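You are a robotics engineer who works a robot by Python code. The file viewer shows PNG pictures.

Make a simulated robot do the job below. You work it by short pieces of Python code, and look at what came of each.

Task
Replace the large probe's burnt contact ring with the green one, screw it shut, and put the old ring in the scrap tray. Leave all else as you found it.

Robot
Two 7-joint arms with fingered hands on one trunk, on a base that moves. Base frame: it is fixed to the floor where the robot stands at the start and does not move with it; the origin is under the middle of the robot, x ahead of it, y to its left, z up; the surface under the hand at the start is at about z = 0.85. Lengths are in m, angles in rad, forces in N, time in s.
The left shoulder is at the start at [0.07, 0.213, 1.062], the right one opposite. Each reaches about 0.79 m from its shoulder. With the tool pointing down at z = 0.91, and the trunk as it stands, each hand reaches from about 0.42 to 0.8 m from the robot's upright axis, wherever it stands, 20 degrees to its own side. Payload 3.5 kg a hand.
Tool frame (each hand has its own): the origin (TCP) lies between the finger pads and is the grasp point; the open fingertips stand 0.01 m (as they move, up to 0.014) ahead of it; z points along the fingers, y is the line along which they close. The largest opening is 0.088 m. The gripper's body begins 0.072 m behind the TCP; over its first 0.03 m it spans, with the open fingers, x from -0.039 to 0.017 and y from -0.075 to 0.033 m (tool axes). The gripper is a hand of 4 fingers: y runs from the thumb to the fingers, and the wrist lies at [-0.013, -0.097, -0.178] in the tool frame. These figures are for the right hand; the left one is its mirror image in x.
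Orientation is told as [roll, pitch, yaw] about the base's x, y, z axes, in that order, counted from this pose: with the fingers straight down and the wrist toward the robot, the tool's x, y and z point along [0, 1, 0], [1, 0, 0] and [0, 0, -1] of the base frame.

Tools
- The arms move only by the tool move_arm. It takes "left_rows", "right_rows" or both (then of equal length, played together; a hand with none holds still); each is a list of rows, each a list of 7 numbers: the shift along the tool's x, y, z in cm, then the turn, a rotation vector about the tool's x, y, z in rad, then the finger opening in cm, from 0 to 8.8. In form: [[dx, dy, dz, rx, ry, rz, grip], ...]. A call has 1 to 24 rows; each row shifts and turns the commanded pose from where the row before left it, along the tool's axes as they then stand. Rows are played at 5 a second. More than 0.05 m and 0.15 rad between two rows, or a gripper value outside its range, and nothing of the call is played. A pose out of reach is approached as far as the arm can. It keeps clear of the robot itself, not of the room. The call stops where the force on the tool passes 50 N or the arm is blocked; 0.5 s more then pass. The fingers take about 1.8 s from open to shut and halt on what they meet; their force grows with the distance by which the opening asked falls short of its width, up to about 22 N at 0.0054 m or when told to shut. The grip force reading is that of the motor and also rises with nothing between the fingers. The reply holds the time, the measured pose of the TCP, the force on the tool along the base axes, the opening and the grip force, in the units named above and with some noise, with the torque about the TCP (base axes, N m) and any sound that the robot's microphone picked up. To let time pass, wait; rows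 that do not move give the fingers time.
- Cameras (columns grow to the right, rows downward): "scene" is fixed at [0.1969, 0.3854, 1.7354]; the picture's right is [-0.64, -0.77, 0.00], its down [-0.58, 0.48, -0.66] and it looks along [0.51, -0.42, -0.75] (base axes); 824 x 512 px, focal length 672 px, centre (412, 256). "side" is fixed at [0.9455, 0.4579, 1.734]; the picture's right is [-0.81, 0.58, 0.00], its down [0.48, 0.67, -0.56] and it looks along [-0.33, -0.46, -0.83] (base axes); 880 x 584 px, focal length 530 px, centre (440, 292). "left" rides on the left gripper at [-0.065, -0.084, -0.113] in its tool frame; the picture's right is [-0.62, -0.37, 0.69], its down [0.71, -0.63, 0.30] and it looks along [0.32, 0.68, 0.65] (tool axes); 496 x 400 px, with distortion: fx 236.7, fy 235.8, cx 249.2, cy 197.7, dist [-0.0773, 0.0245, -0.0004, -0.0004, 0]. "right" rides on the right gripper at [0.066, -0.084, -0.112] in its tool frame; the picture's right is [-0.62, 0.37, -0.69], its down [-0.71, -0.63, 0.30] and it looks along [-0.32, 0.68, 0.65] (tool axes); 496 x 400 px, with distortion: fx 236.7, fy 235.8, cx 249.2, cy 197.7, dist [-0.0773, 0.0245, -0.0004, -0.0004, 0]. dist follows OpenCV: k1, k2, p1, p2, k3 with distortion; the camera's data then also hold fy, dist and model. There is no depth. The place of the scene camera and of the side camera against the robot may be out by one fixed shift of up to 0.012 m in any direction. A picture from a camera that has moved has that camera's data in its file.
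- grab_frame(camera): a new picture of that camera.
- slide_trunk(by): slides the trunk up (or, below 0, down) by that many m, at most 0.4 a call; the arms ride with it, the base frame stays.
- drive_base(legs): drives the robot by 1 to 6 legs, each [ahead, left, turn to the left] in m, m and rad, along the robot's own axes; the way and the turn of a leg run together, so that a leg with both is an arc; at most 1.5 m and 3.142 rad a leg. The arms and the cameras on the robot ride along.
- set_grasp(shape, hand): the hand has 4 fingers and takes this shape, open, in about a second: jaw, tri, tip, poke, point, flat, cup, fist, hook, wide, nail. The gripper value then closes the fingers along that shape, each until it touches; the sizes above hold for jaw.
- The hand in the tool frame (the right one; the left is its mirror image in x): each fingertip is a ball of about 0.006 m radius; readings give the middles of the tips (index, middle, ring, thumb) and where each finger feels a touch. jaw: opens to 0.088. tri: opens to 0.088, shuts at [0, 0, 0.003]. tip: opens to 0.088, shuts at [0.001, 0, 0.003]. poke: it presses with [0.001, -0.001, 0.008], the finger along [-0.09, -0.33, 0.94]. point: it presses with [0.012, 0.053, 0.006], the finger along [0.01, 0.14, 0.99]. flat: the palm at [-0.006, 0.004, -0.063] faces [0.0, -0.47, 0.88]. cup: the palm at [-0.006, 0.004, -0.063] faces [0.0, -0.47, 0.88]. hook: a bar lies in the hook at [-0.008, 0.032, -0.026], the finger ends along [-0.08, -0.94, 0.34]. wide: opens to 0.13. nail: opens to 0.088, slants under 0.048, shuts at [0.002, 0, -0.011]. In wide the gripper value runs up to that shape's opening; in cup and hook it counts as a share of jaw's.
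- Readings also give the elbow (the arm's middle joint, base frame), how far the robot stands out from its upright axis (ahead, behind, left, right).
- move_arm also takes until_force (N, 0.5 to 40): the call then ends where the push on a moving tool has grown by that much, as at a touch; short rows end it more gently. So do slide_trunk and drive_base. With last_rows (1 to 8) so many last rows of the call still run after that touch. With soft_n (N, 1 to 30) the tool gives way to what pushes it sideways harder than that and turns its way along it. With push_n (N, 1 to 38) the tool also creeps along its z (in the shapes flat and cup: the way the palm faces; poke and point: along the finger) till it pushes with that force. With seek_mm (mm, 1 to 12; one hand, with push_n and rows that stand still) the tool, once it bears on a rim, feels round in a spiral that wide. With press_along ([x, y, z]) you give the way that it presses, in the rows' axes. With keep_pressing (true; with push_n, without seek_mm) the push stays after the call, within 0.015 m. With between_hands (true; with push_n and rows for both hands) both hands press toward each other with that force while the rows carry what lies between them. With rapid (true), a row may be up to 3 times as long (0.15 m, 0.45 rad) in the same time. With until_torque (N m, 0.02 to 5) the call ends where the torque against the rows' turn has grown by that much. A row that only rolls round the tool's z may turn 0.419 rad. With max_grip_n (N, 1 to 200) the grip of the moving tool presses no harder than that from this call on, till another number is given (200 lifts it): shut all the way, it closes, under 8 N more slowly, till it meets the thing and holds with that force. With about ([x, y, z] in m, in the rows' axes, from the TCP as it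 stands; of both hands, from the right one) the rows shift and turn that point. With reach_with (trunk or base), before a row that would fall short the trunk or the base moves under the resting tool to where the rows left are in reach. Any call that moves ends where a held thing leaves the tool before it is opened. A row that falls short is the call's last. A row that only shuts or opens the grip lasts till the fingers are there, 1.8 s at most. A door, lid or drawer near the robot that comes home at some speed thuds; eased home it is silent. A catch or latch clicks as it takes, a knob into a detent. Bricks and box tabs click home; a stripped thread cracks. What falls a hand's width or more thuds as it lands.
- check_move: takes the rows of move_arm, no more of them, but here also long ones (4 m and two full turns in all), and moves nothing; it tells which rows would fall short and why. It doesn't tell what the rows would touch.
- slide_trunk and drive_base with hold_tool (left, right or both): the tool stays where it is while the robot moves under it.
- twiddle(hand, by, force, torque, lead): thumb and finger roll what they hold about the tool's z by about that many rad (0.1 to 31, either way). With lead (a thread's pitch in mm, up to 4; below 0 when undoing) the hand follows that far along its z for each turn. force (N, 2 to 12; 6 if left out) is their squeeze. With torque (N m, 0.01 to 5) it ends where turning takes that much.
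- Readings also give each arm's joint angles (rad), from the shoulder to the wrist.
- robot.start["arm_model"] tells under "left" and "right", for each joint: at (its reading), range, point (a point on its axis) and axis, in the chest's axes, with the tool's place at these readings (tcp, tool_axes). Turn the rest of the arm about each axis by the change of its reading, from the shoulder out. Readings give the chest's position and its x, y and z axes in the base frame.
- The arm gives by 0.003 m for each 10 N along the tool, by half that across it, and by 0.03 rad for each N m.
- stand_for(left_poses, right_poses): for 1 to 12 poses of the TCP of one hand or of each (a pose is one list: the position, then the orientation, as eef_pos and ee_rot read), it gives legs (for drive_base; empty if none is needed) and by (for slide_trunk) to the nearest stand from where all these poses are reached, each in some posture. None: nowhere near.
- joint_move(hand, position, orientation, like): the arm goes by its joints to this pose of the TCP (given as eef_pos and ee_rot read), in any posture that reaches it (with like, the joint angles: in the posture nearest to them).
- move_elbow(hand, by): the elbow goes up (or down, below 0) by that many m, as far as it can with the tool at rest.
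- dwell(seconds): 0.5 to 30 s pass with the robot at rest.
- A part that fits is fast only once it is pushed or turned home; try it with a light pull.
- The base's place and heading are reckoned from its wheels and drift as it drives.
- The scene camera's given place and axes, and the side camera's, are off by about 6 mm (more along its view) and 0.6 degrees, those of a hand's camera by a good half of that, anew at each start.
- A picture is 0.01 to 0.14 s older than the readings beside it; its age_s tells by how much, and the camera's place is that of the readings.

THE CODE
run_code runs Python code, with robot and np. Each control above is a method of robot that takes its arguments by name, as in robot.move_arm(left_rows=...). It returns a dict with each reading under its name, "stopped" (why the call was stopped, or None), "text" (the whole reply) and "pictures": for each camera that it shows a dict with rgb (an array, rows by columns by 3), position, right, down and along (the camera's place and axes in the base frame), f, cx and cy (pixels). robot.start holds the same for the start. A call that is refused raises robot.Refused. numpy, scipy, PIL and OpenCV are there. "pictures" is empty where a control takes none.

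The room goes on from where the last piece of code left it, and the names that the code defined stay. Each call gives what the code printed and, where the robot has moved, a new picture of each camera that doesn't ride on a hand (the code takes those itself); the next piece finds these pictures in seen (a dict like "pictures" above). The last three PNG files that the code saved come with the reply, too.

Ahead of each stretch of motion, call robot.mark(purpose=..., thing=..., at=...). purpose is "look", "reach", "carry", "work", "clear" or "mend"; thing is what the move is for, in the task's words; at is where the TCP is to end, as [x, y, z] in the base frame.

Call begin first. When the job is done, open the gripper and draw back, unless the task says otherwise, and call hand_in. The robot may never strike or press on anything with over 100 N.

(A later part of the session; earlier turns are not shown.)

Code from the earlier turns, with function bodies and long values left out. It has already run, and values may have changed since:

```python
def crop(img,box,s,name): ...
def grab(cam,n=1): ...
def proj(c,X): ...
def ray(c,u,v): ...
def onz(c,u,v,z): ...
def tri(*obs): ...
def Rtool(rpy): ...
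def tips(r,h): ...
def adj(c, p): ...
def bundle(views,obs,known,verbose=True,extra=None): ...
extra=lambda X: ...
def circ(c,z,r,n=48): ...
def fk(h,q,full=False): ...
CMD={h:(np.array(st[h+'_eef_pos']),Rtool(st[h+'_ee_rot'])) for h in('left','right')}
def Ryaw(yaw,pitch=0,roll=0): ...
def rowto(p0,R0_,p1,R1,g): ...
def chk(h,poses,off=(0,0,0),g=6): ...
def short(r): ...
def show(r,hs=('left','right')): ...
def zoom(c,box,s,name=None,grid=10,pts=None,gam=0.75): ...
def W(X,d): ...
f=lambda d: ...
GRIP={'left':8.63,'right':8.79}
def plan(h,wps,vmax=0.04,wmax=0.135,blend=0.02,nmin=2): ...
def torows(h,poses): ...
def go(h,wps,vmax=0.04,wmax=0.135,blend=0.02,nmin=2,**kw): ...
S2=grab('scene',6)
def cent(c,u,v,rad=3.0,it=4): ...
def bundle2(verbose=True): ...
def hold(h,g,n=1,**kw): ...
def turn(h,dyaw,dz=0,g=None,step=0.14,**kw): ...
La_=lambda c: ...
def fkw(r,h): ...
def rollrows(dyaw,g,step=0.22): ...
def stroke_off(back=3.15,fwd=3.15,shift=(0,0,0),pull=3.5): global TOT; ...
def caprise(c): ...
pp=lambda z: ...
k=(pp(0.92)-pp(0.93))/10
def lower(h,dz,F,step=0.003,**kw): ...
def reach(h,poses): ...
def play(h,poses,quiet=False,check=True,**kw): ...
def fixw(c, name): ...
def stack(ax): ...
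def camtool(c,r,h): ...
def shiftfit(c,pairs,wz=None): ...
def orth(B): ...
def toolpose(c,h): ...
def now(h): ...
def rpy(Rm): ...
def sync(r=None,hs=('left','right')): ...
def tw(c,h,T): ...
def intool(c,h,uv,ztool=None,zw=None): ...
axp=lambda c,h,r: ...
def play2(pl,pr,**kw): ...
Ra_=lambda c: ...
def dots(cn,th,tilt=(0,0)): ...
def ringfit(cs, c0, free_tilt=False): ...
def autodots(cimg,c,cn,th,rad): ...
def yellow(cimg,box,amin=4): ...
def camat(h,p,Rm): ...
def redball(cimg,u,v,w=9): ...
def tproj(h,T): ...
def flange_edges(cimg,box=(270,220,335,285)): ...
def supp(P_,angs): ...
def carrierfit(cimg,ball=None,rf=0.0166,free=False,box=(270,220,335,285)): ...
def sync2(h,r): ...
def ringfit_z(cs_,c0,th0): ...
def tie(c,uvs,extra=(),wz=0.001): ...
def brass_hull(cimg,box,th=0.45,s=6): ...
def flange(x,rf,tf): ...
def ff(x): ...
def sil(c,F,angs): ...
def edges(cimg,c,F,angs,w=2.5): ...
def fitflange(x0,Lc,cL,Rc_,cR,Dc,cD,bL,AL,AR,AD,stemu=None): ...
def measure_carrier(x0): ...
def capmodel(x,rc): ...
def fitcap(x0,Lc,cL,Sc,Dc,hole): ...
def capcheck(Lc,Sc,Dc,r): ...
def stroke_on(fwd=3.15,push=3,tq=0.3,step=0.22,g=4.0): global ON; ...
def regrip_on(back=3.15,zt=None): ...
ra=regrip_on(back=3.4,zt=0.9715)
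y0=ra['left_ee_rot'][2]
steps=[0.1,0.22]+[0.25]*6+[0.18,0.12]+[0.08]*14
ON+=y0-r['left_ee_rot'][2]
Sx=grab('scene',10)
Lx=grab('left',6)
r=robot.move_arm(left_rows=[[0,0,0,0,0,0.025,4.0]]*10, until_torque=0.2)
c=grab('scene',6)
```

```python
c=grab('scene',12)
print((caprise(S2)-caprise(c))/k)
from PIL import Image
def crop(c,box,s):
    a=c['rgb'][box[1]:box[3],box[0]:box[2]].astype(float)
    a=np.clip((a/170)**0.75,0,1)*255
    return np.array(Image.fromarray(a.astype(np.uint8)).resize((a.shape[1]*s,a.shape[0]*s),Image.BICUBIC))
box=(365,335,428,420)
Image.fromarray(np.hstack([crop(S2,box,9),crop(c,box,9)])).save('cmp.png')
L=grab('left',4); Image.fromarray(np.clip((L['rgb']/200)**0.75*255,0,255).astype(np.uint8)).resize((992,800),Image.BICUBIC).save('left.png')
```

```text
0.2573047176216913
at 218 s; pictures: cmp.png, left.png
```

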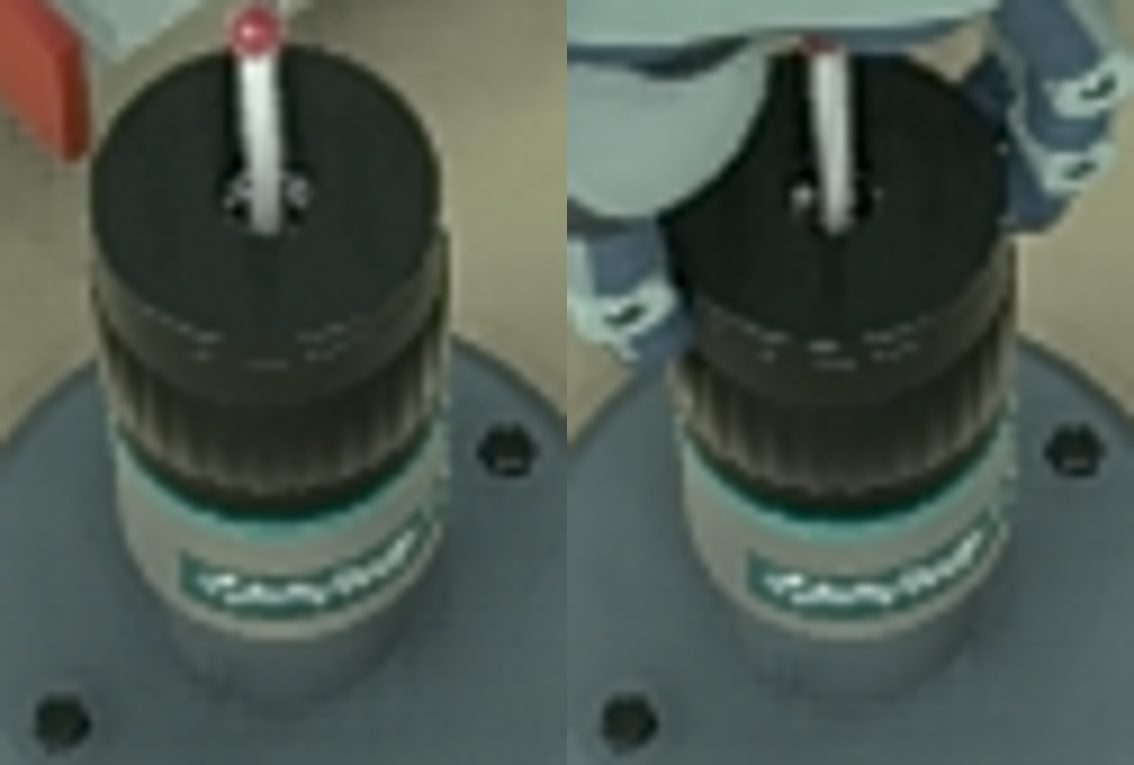

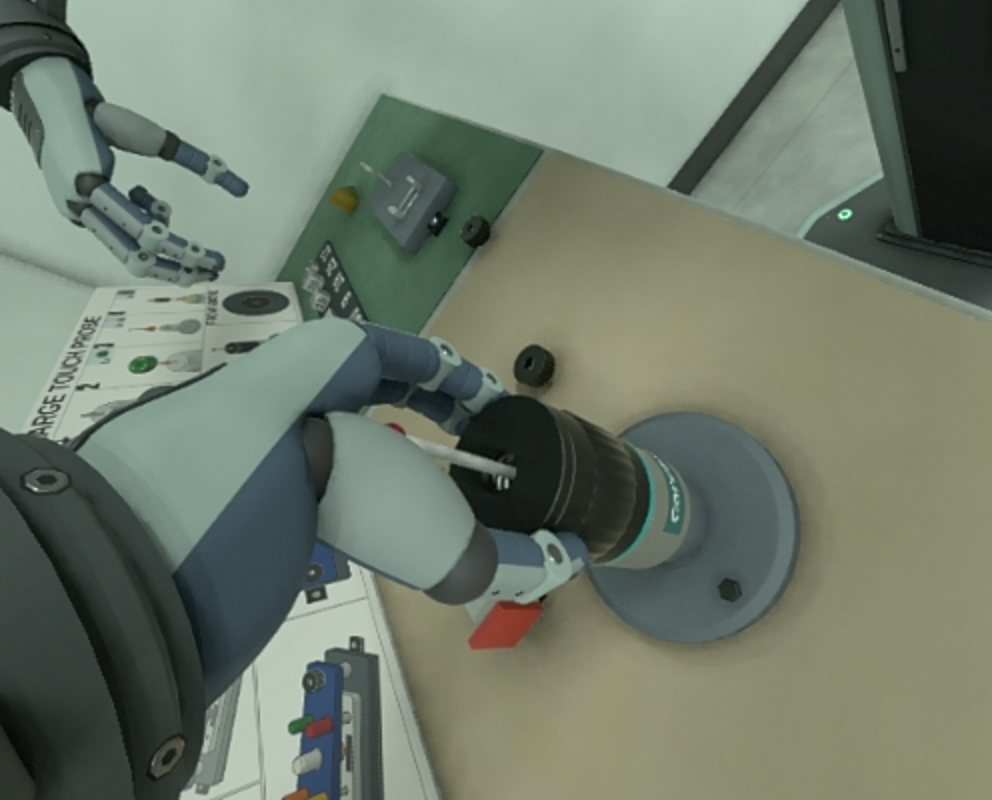

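```python
import matplotlib
```

```text
Traceback (most recent call last):
  File "code83", line 1, in <module>
    import matplotlib
ModuleNotFoundError: No module named 'matplotlib'
at 218 s; pictures: none, as the robot has not moved
```

```python
print('k',k)
np.set_printoptions(precision=1,suppress=True,linewidth=220)
for (u0,u1) in ((391,399),(383,388),(402,407)):
    a=S2['rgb'][368:408,u0:u1,1].mean(1); b=c['rgb'][368:408,u0:u1,1].mean(1)
    print(u0); print(a); print(b)
```

```text
k 0.37559818121703187
391
[17.6 17.1 17.4 17.5 18.6 17.5 17.6 22.4 17.6 17.7 17.7 17.8 15.  14.8 14.8 15.  15.8 17.1 19.5 23.6 28.5 23.5 14.2 13.6 23.  63.1 72.3 71.4 68.3 69.7 65.8 45.7 84.8 85.5 40.4 42.5 72.  67.3 42.5 40.9]
[12.6 12.4 12.6 12.5 15.7 24.6 15.9 22.2 15.7 15.5 15.9 16.2 13.9 13.9 13.8 14.1 14.9 16.6 18.7 22.2 26.6 22.  13.1 12.2 23.6 68.  77.3 68.7 65.6 65.9 62.9 47.9 89.1 92.4 43.9 43.6 68.9 64.9 44.7 43.5]
383
[17.6 17.6 21.6 26.  24.9 20.5 24.3 21.2 20.8 20.1 17.7 15.3 16.1 16.8 18.9 21.3 26.  31.4 33.2 29.2 19.9 24.7 39.5 59.4 74.3 70.1 67.5 68.  62.8 53.6 52.9 59.8 53.4 55.3 58.7 51.9 41.7 40.3 39.4 38.7]
[11.3 11.6 16.7 22.5 23.4 19.3 23.2 19.3 19.6 18.4 16.6 14.8 15.4 16.2 18.5 22.1 26.5 31.8 32.3 29.6 20.1 24.1 39.4 59.8 74.9 68.6 65.5 65.4 60.5 52.8 53.  60.8 53.9 55.1 57.7 51.6 43.6 42.8 42.  41.6]
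402
[17.4 17.4 20.3 23.5 20.8 21.3 18.9 18.6 17.6 15.3 13.1 12.6 12.8 13.8 15.4 17.4 20.6 24.6 27.6 23.1 14.8 14.4 24.2 45.7 63.  62.4 61.  60.2 53.5 47.2 70.6 80.8 54.2 42.  53.4 56.1 44.7 35.1 34.5 33.4]
[13.  13.9 17.6 20.3 16.3 20.7 16.9 16.4 16.  13.8 11.9 12.4 13.1 14.2 16.2 18.6 21.7 26.8 28.  23.4 15.5 15.7 26.3 49.1 66.4 65.2 62.2 61.1 54.4 49.7 76.2 86.9 57.6 44.9 55.4 57.1 47.  39.  38.3 36.8]
at 218 s; pictures: none, as the robot has not moved
```

```python
np.set_printoptions(precision=4,suppress=True,linewidth=200)
sync2('left',r); GRIP['left']=4.0
p0,R0=CMD['left']; print(p0)
end=np.array([0.56,0.25,1.08])
robot.mark(purpose='clear', thing="large probe's cap", at=end.tolist())
openp=[(p0,R0,7.0)]
GRIP['left']=7.0
path=plan('left',[(np.array([p0[0],p0[1],1.065]),Ryaw(-1.70),7.0),(end,Ryaw(-1.1),7.0)],vmax=0.03,blend=0.02)
GRIP['left']=4.0
for p,Rm,g in path: print(p,g)
print(reach('left',openp+path))
```

```text
[0.5798 0.1145 0.9686]
[0.5798 0.1145 0.9721] 7.0
[0.5798 0.1145 0.9788] 7.0
[0.5798 0.1145 0.9862] 7.0
[0.5798 0.1145 0.9936] 7.0
[0.5798 0.1145 1.001 ] 7.0
[0.5798 0.1145 1.0084] 7.0
[0.5798 0.1145 1.0158] 7.0
[0.5798 0.1145 1.0233] 7.0
[0.5798 0.1145 1.0307] 7.0
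[0.5798 0.1145 1.0381] 7.0
[0.5798 0.1145 1.0455] 7.0
[0.5798 0.1145 1.0529] 7.0
[0.5798 0.1147 1.0603] 7.0
[0.5782 0.1257 1.0661] 7.0
[0.5741 0.1536 1.0693] 7.0
[0.5699 0.1822 1.0725] 7.0
[0.5657 0.2107 1.0757] 7.0
[0.562  0.2364 1.0785] 7.0
[0.56 0.25 1.08] 7.0
every row is in reach
at 218 s; pictures: scene, side
```

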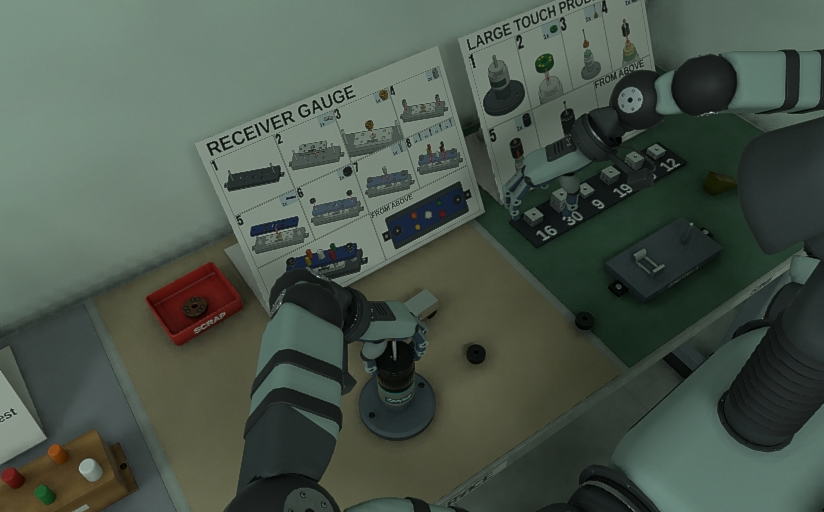

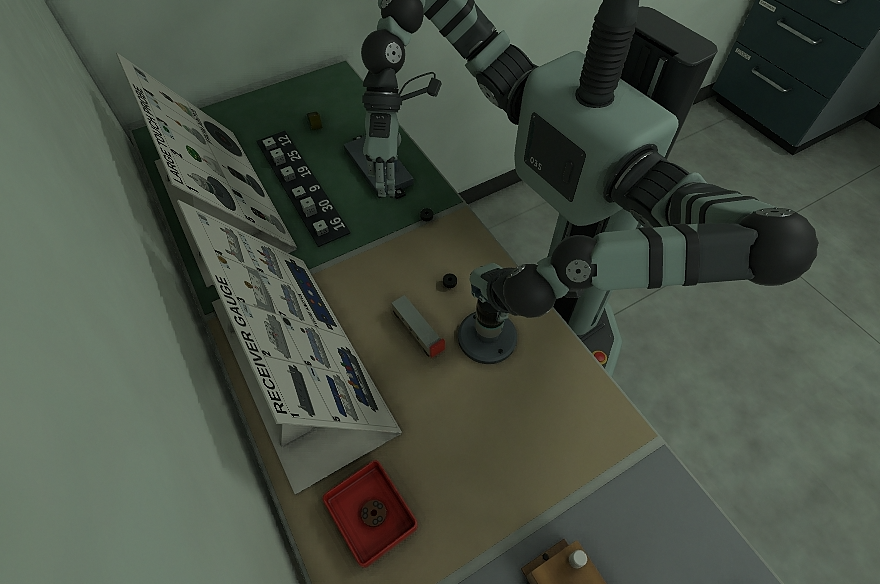

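```python
R0=np.array([[0,1,0],[1,0,0],[0,0,-1]],float).T
sync2('left',r); GRIP['left']=4.0
pc,Rc=CMD['left']; print(pc); print(Rc); print(Ryaw(-1.753))
GRIP['left']=7.0
path=plan('left',[(np.array([pc[0],pc[1],1.07]),Ryaw(-1.72),7.0),(end,Ryaw(-1.1),7.0)],vmax=0.03,blend=0.02)
GRIP['left']=4.0
openp=[(pc,Rc,7.0)]
for row,(p,Rm,g) in zip(torows('left',openp+path),openp+path): print(p,np.array(row))
print(reach('left',openp+path))
```

```text
[0.5798 0.1145 0.9686]
[[ 0.9833 -0.182   0.0041]
 [-0.182  -0.9833 -0.0037]
 [ 0.0047  0.0029 -1.    ]]
[[ 0.9834 -0.1812  0.    ]
 [-0.1812 -0.9834  0.    ]
 [ 0.      0.     -1.    ]]
[0.5798 0.1145 0.9686] [0. 0. 0. 0. 0. 0. 7.]
[0.5798 0.1145 0.9816] [ 0.0061  0.0038 -1.2984  0.0004 -0.0006 -0.0043  7.    ]
[0.5798 0.1145 1.0062] [ 0.01    0.0063 -2.4601  0.0007 -0.0011 -0.0082  7.    ]
[0.5798 0.1145 1.0335] [ 0.008   0.0051 -2.7334  0.0008 -0.0013 -0.0091  7.    ]
[0.5797 0.1155 1.0599] [-0.025  -0.0901 -2.6427  0.0008 -0.0013 -0.0091  7.    ]
[0.5772 0.1325 1.0712] [-0.5046 -1.6475 -1.1256  0.0003 -0.0004 -0.0849  7.    ]
[0.5733 0.1593 1.0733] [-0.5701 -2.6418 -0.2111  0.      0.     -0.123   7.    ]
[0.5693 0.1862 1.0753] [-0.2429 -2.7054 -0.1984  0.      0.     -0.123   7.    ]
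[0.5654 0.213  1.0773] [ 0.0909 -2.7147 -0.1984  0.      0.     -0.123   7.    ]
[0.5619 0.2372 1.0791] [ 0.381  -2.4147 -0.1786  0.      0.     -0.1107  7.    ]
[0.56 0.25 1.08] [ 0.3406 -1.2444 -0.0942  0.      0.     -0.0584  7.    ]
every row is in reach
at 218 s; pictures: scene, side
```

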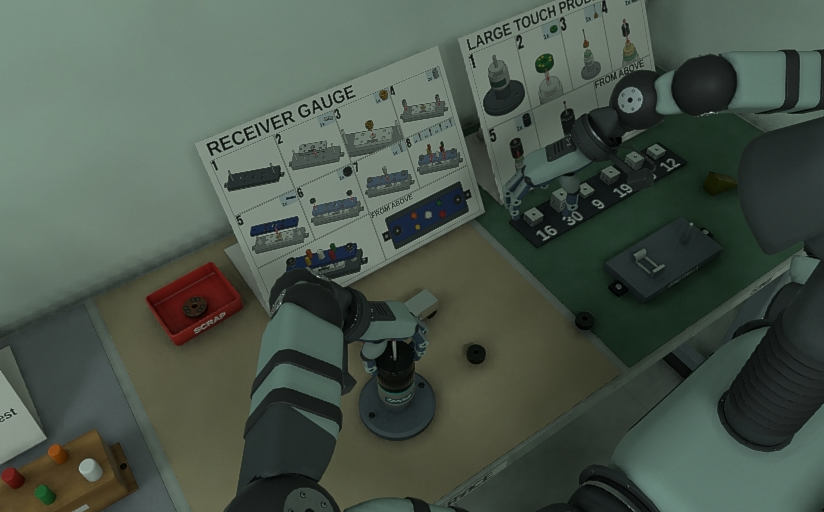

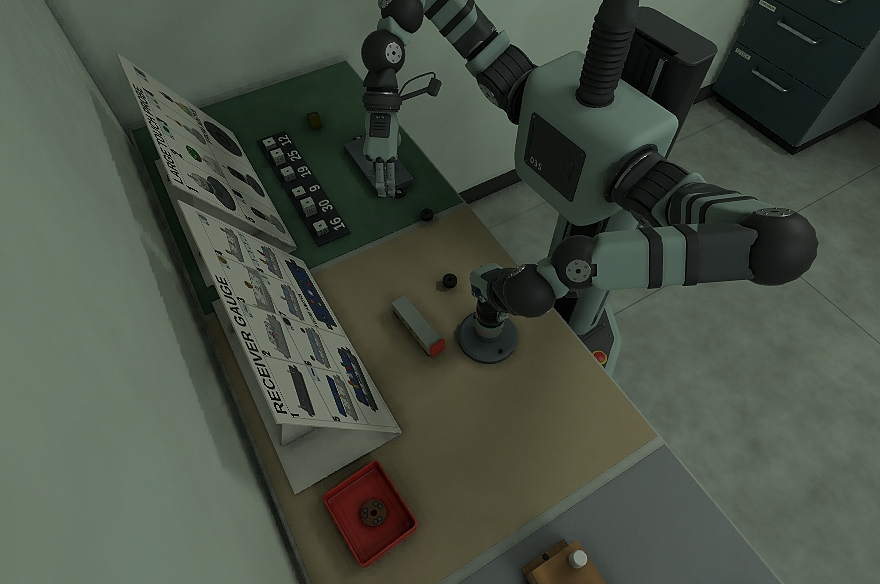

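```python
robot.mark(purpose='clear', thing="large probe's cap", at=end.tolist())
r=play('left',openp+path)
c=grab('scene',12)
print('caprise mm',(caprise(S2)-caprise(c))/k)
box=(355,325,438,440)
Image.fromarray(np.hstack([crop(S2,box,7),crop(c,box,7)])).save('cmp.png')
```

```text
t 222.1 stopped: None
  left {'eef_pos': [0.5624, 0.2492, 1.0806], 'ee_rot': [0.005, -0.002, -1.112], 'force': [-0.3, 0.8, 0.6], 'ft_torque': [0.02, -0.02, -0.02], 'grip_width': 0.0716, 'finger_force': 0.1, 'shape': 'tri', 'fingertips': [[-0.0073, 0.0409, 0.004], [0.0077, 0.0406, 0.0034], [0.0216, -0.0057, -0.0469], [0.0, -0.0417, 0.0034]], 'joint angles': [2.985, 1.1, 0.756, 1.785, 1.278, -0.923, -1.847]}
   left joints allow a turn about the tool's z of [2.618, -0.698]
   robot x, y, heading [0.171, -0.0485, -0.002]
   chest position [0.1778, -0.0506, 1.0562]
  cmd [0.56 0.25 1.08] err [ 0.0024 -0.0008  0.0006]
caprise mm 0.1627662950467913
at 222 s; pictures: scene, side, cmp.png
```

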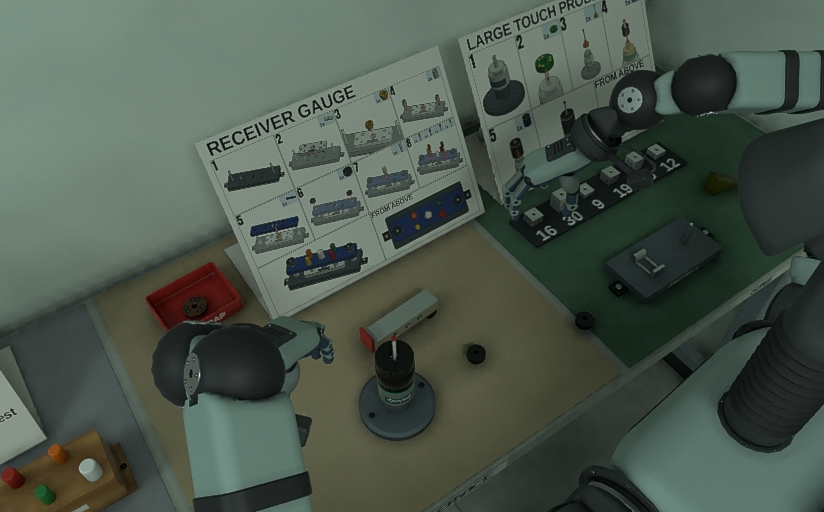

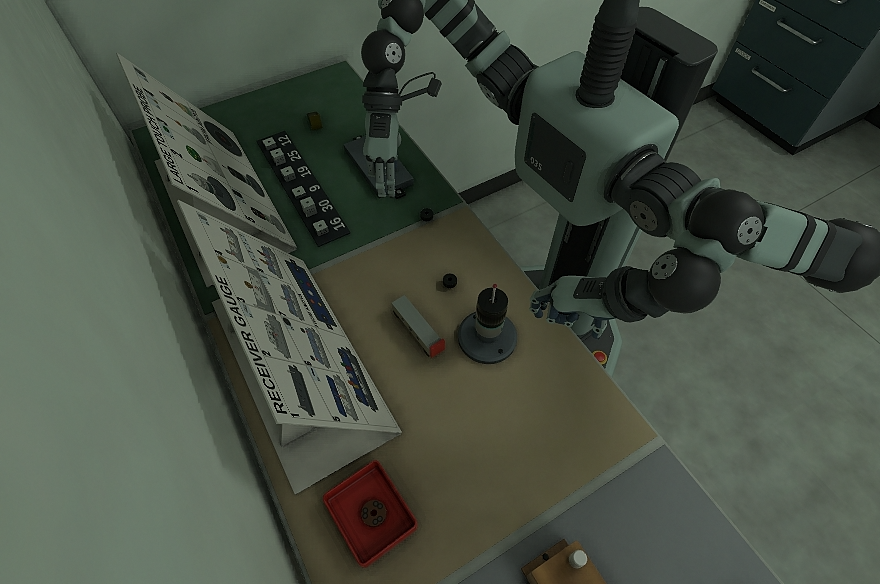

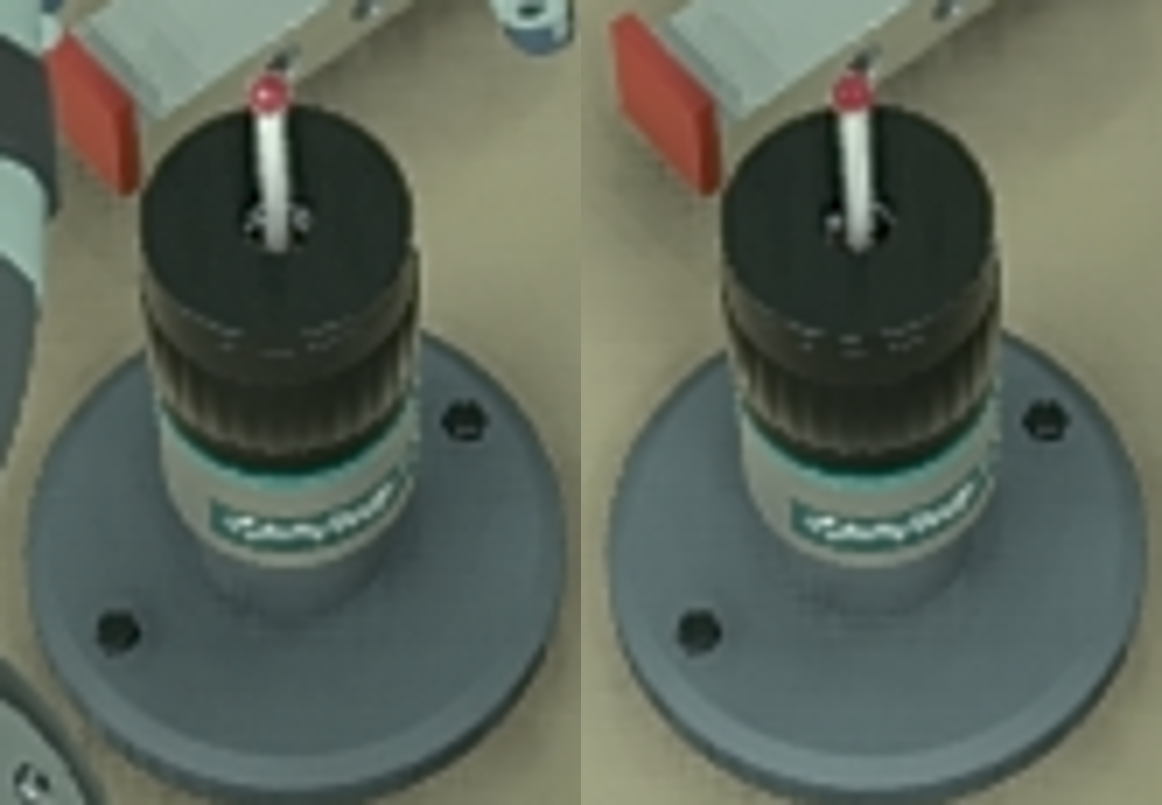

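```python
st=robot.start['pictures']
s=grab('side',6)
def g(a): return np.clip((a/190)**0.75*255,0,255).astype(np.uint8)
Image.fromarray(np.vstack([g(st['scene']['rgb'].astype(float)),g(c['rgb'])])).save('final_scene.png')
A=st['side']['rgb'].astype(float)[40:584,100:680];B=s['rgb'][40:584,100:680]
Image.fromarray(np.hstack([g(A),g(B)])).save('final_side.png')
```

```text
at 222 s; pictures: final_scene.png, final_side.png
```

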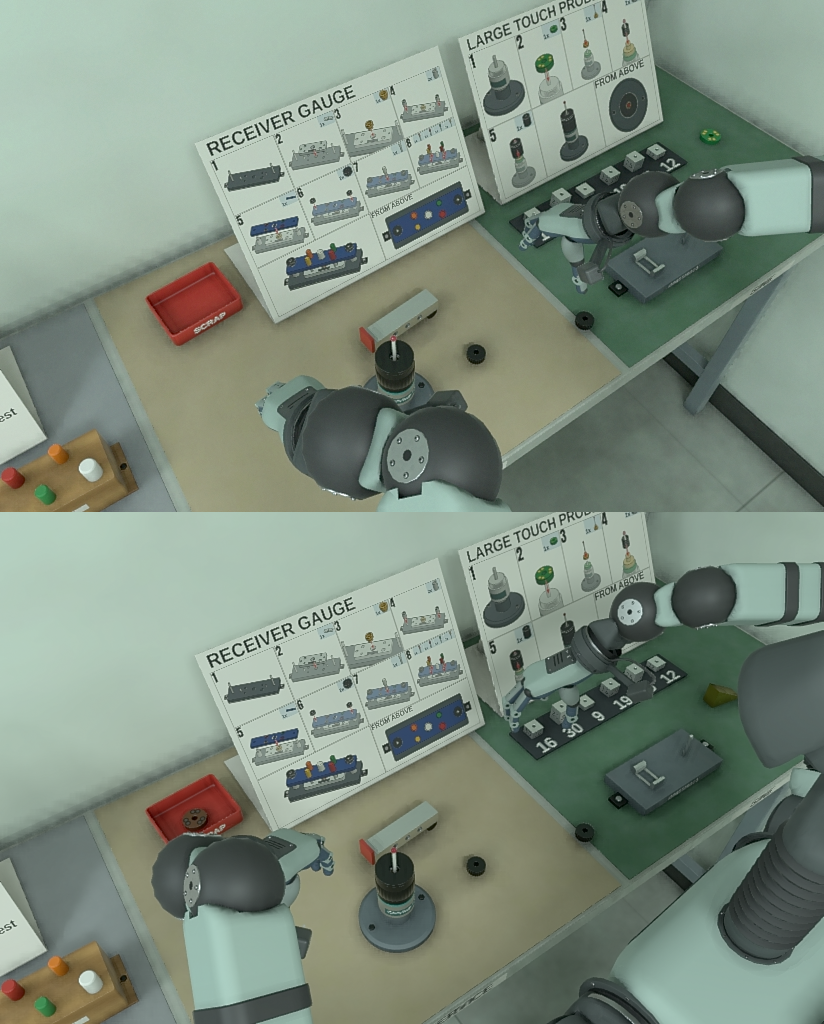

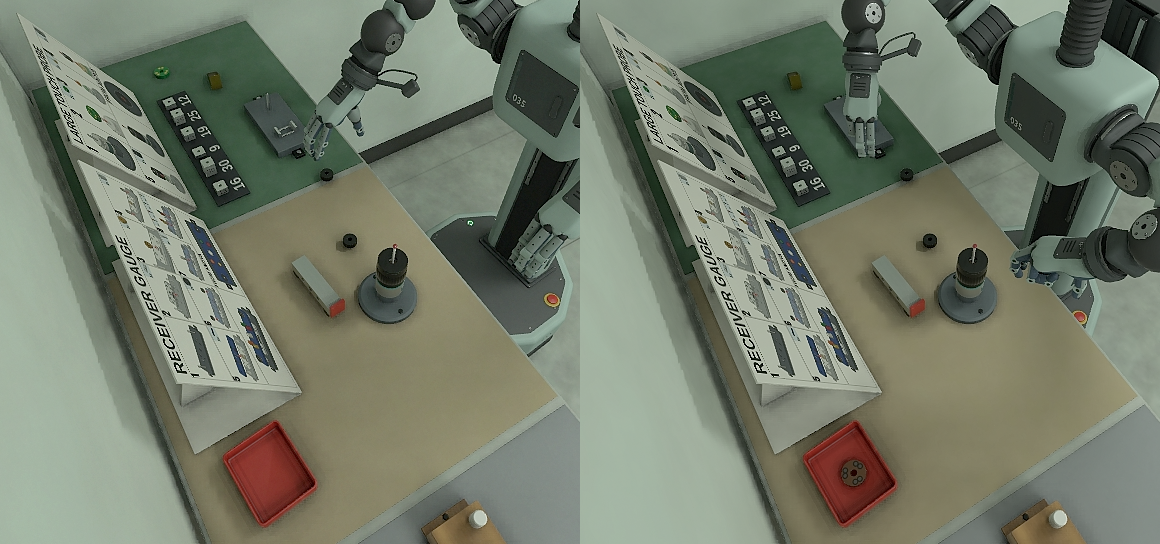

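Request:
hand_in()

```text
Handed in.
```

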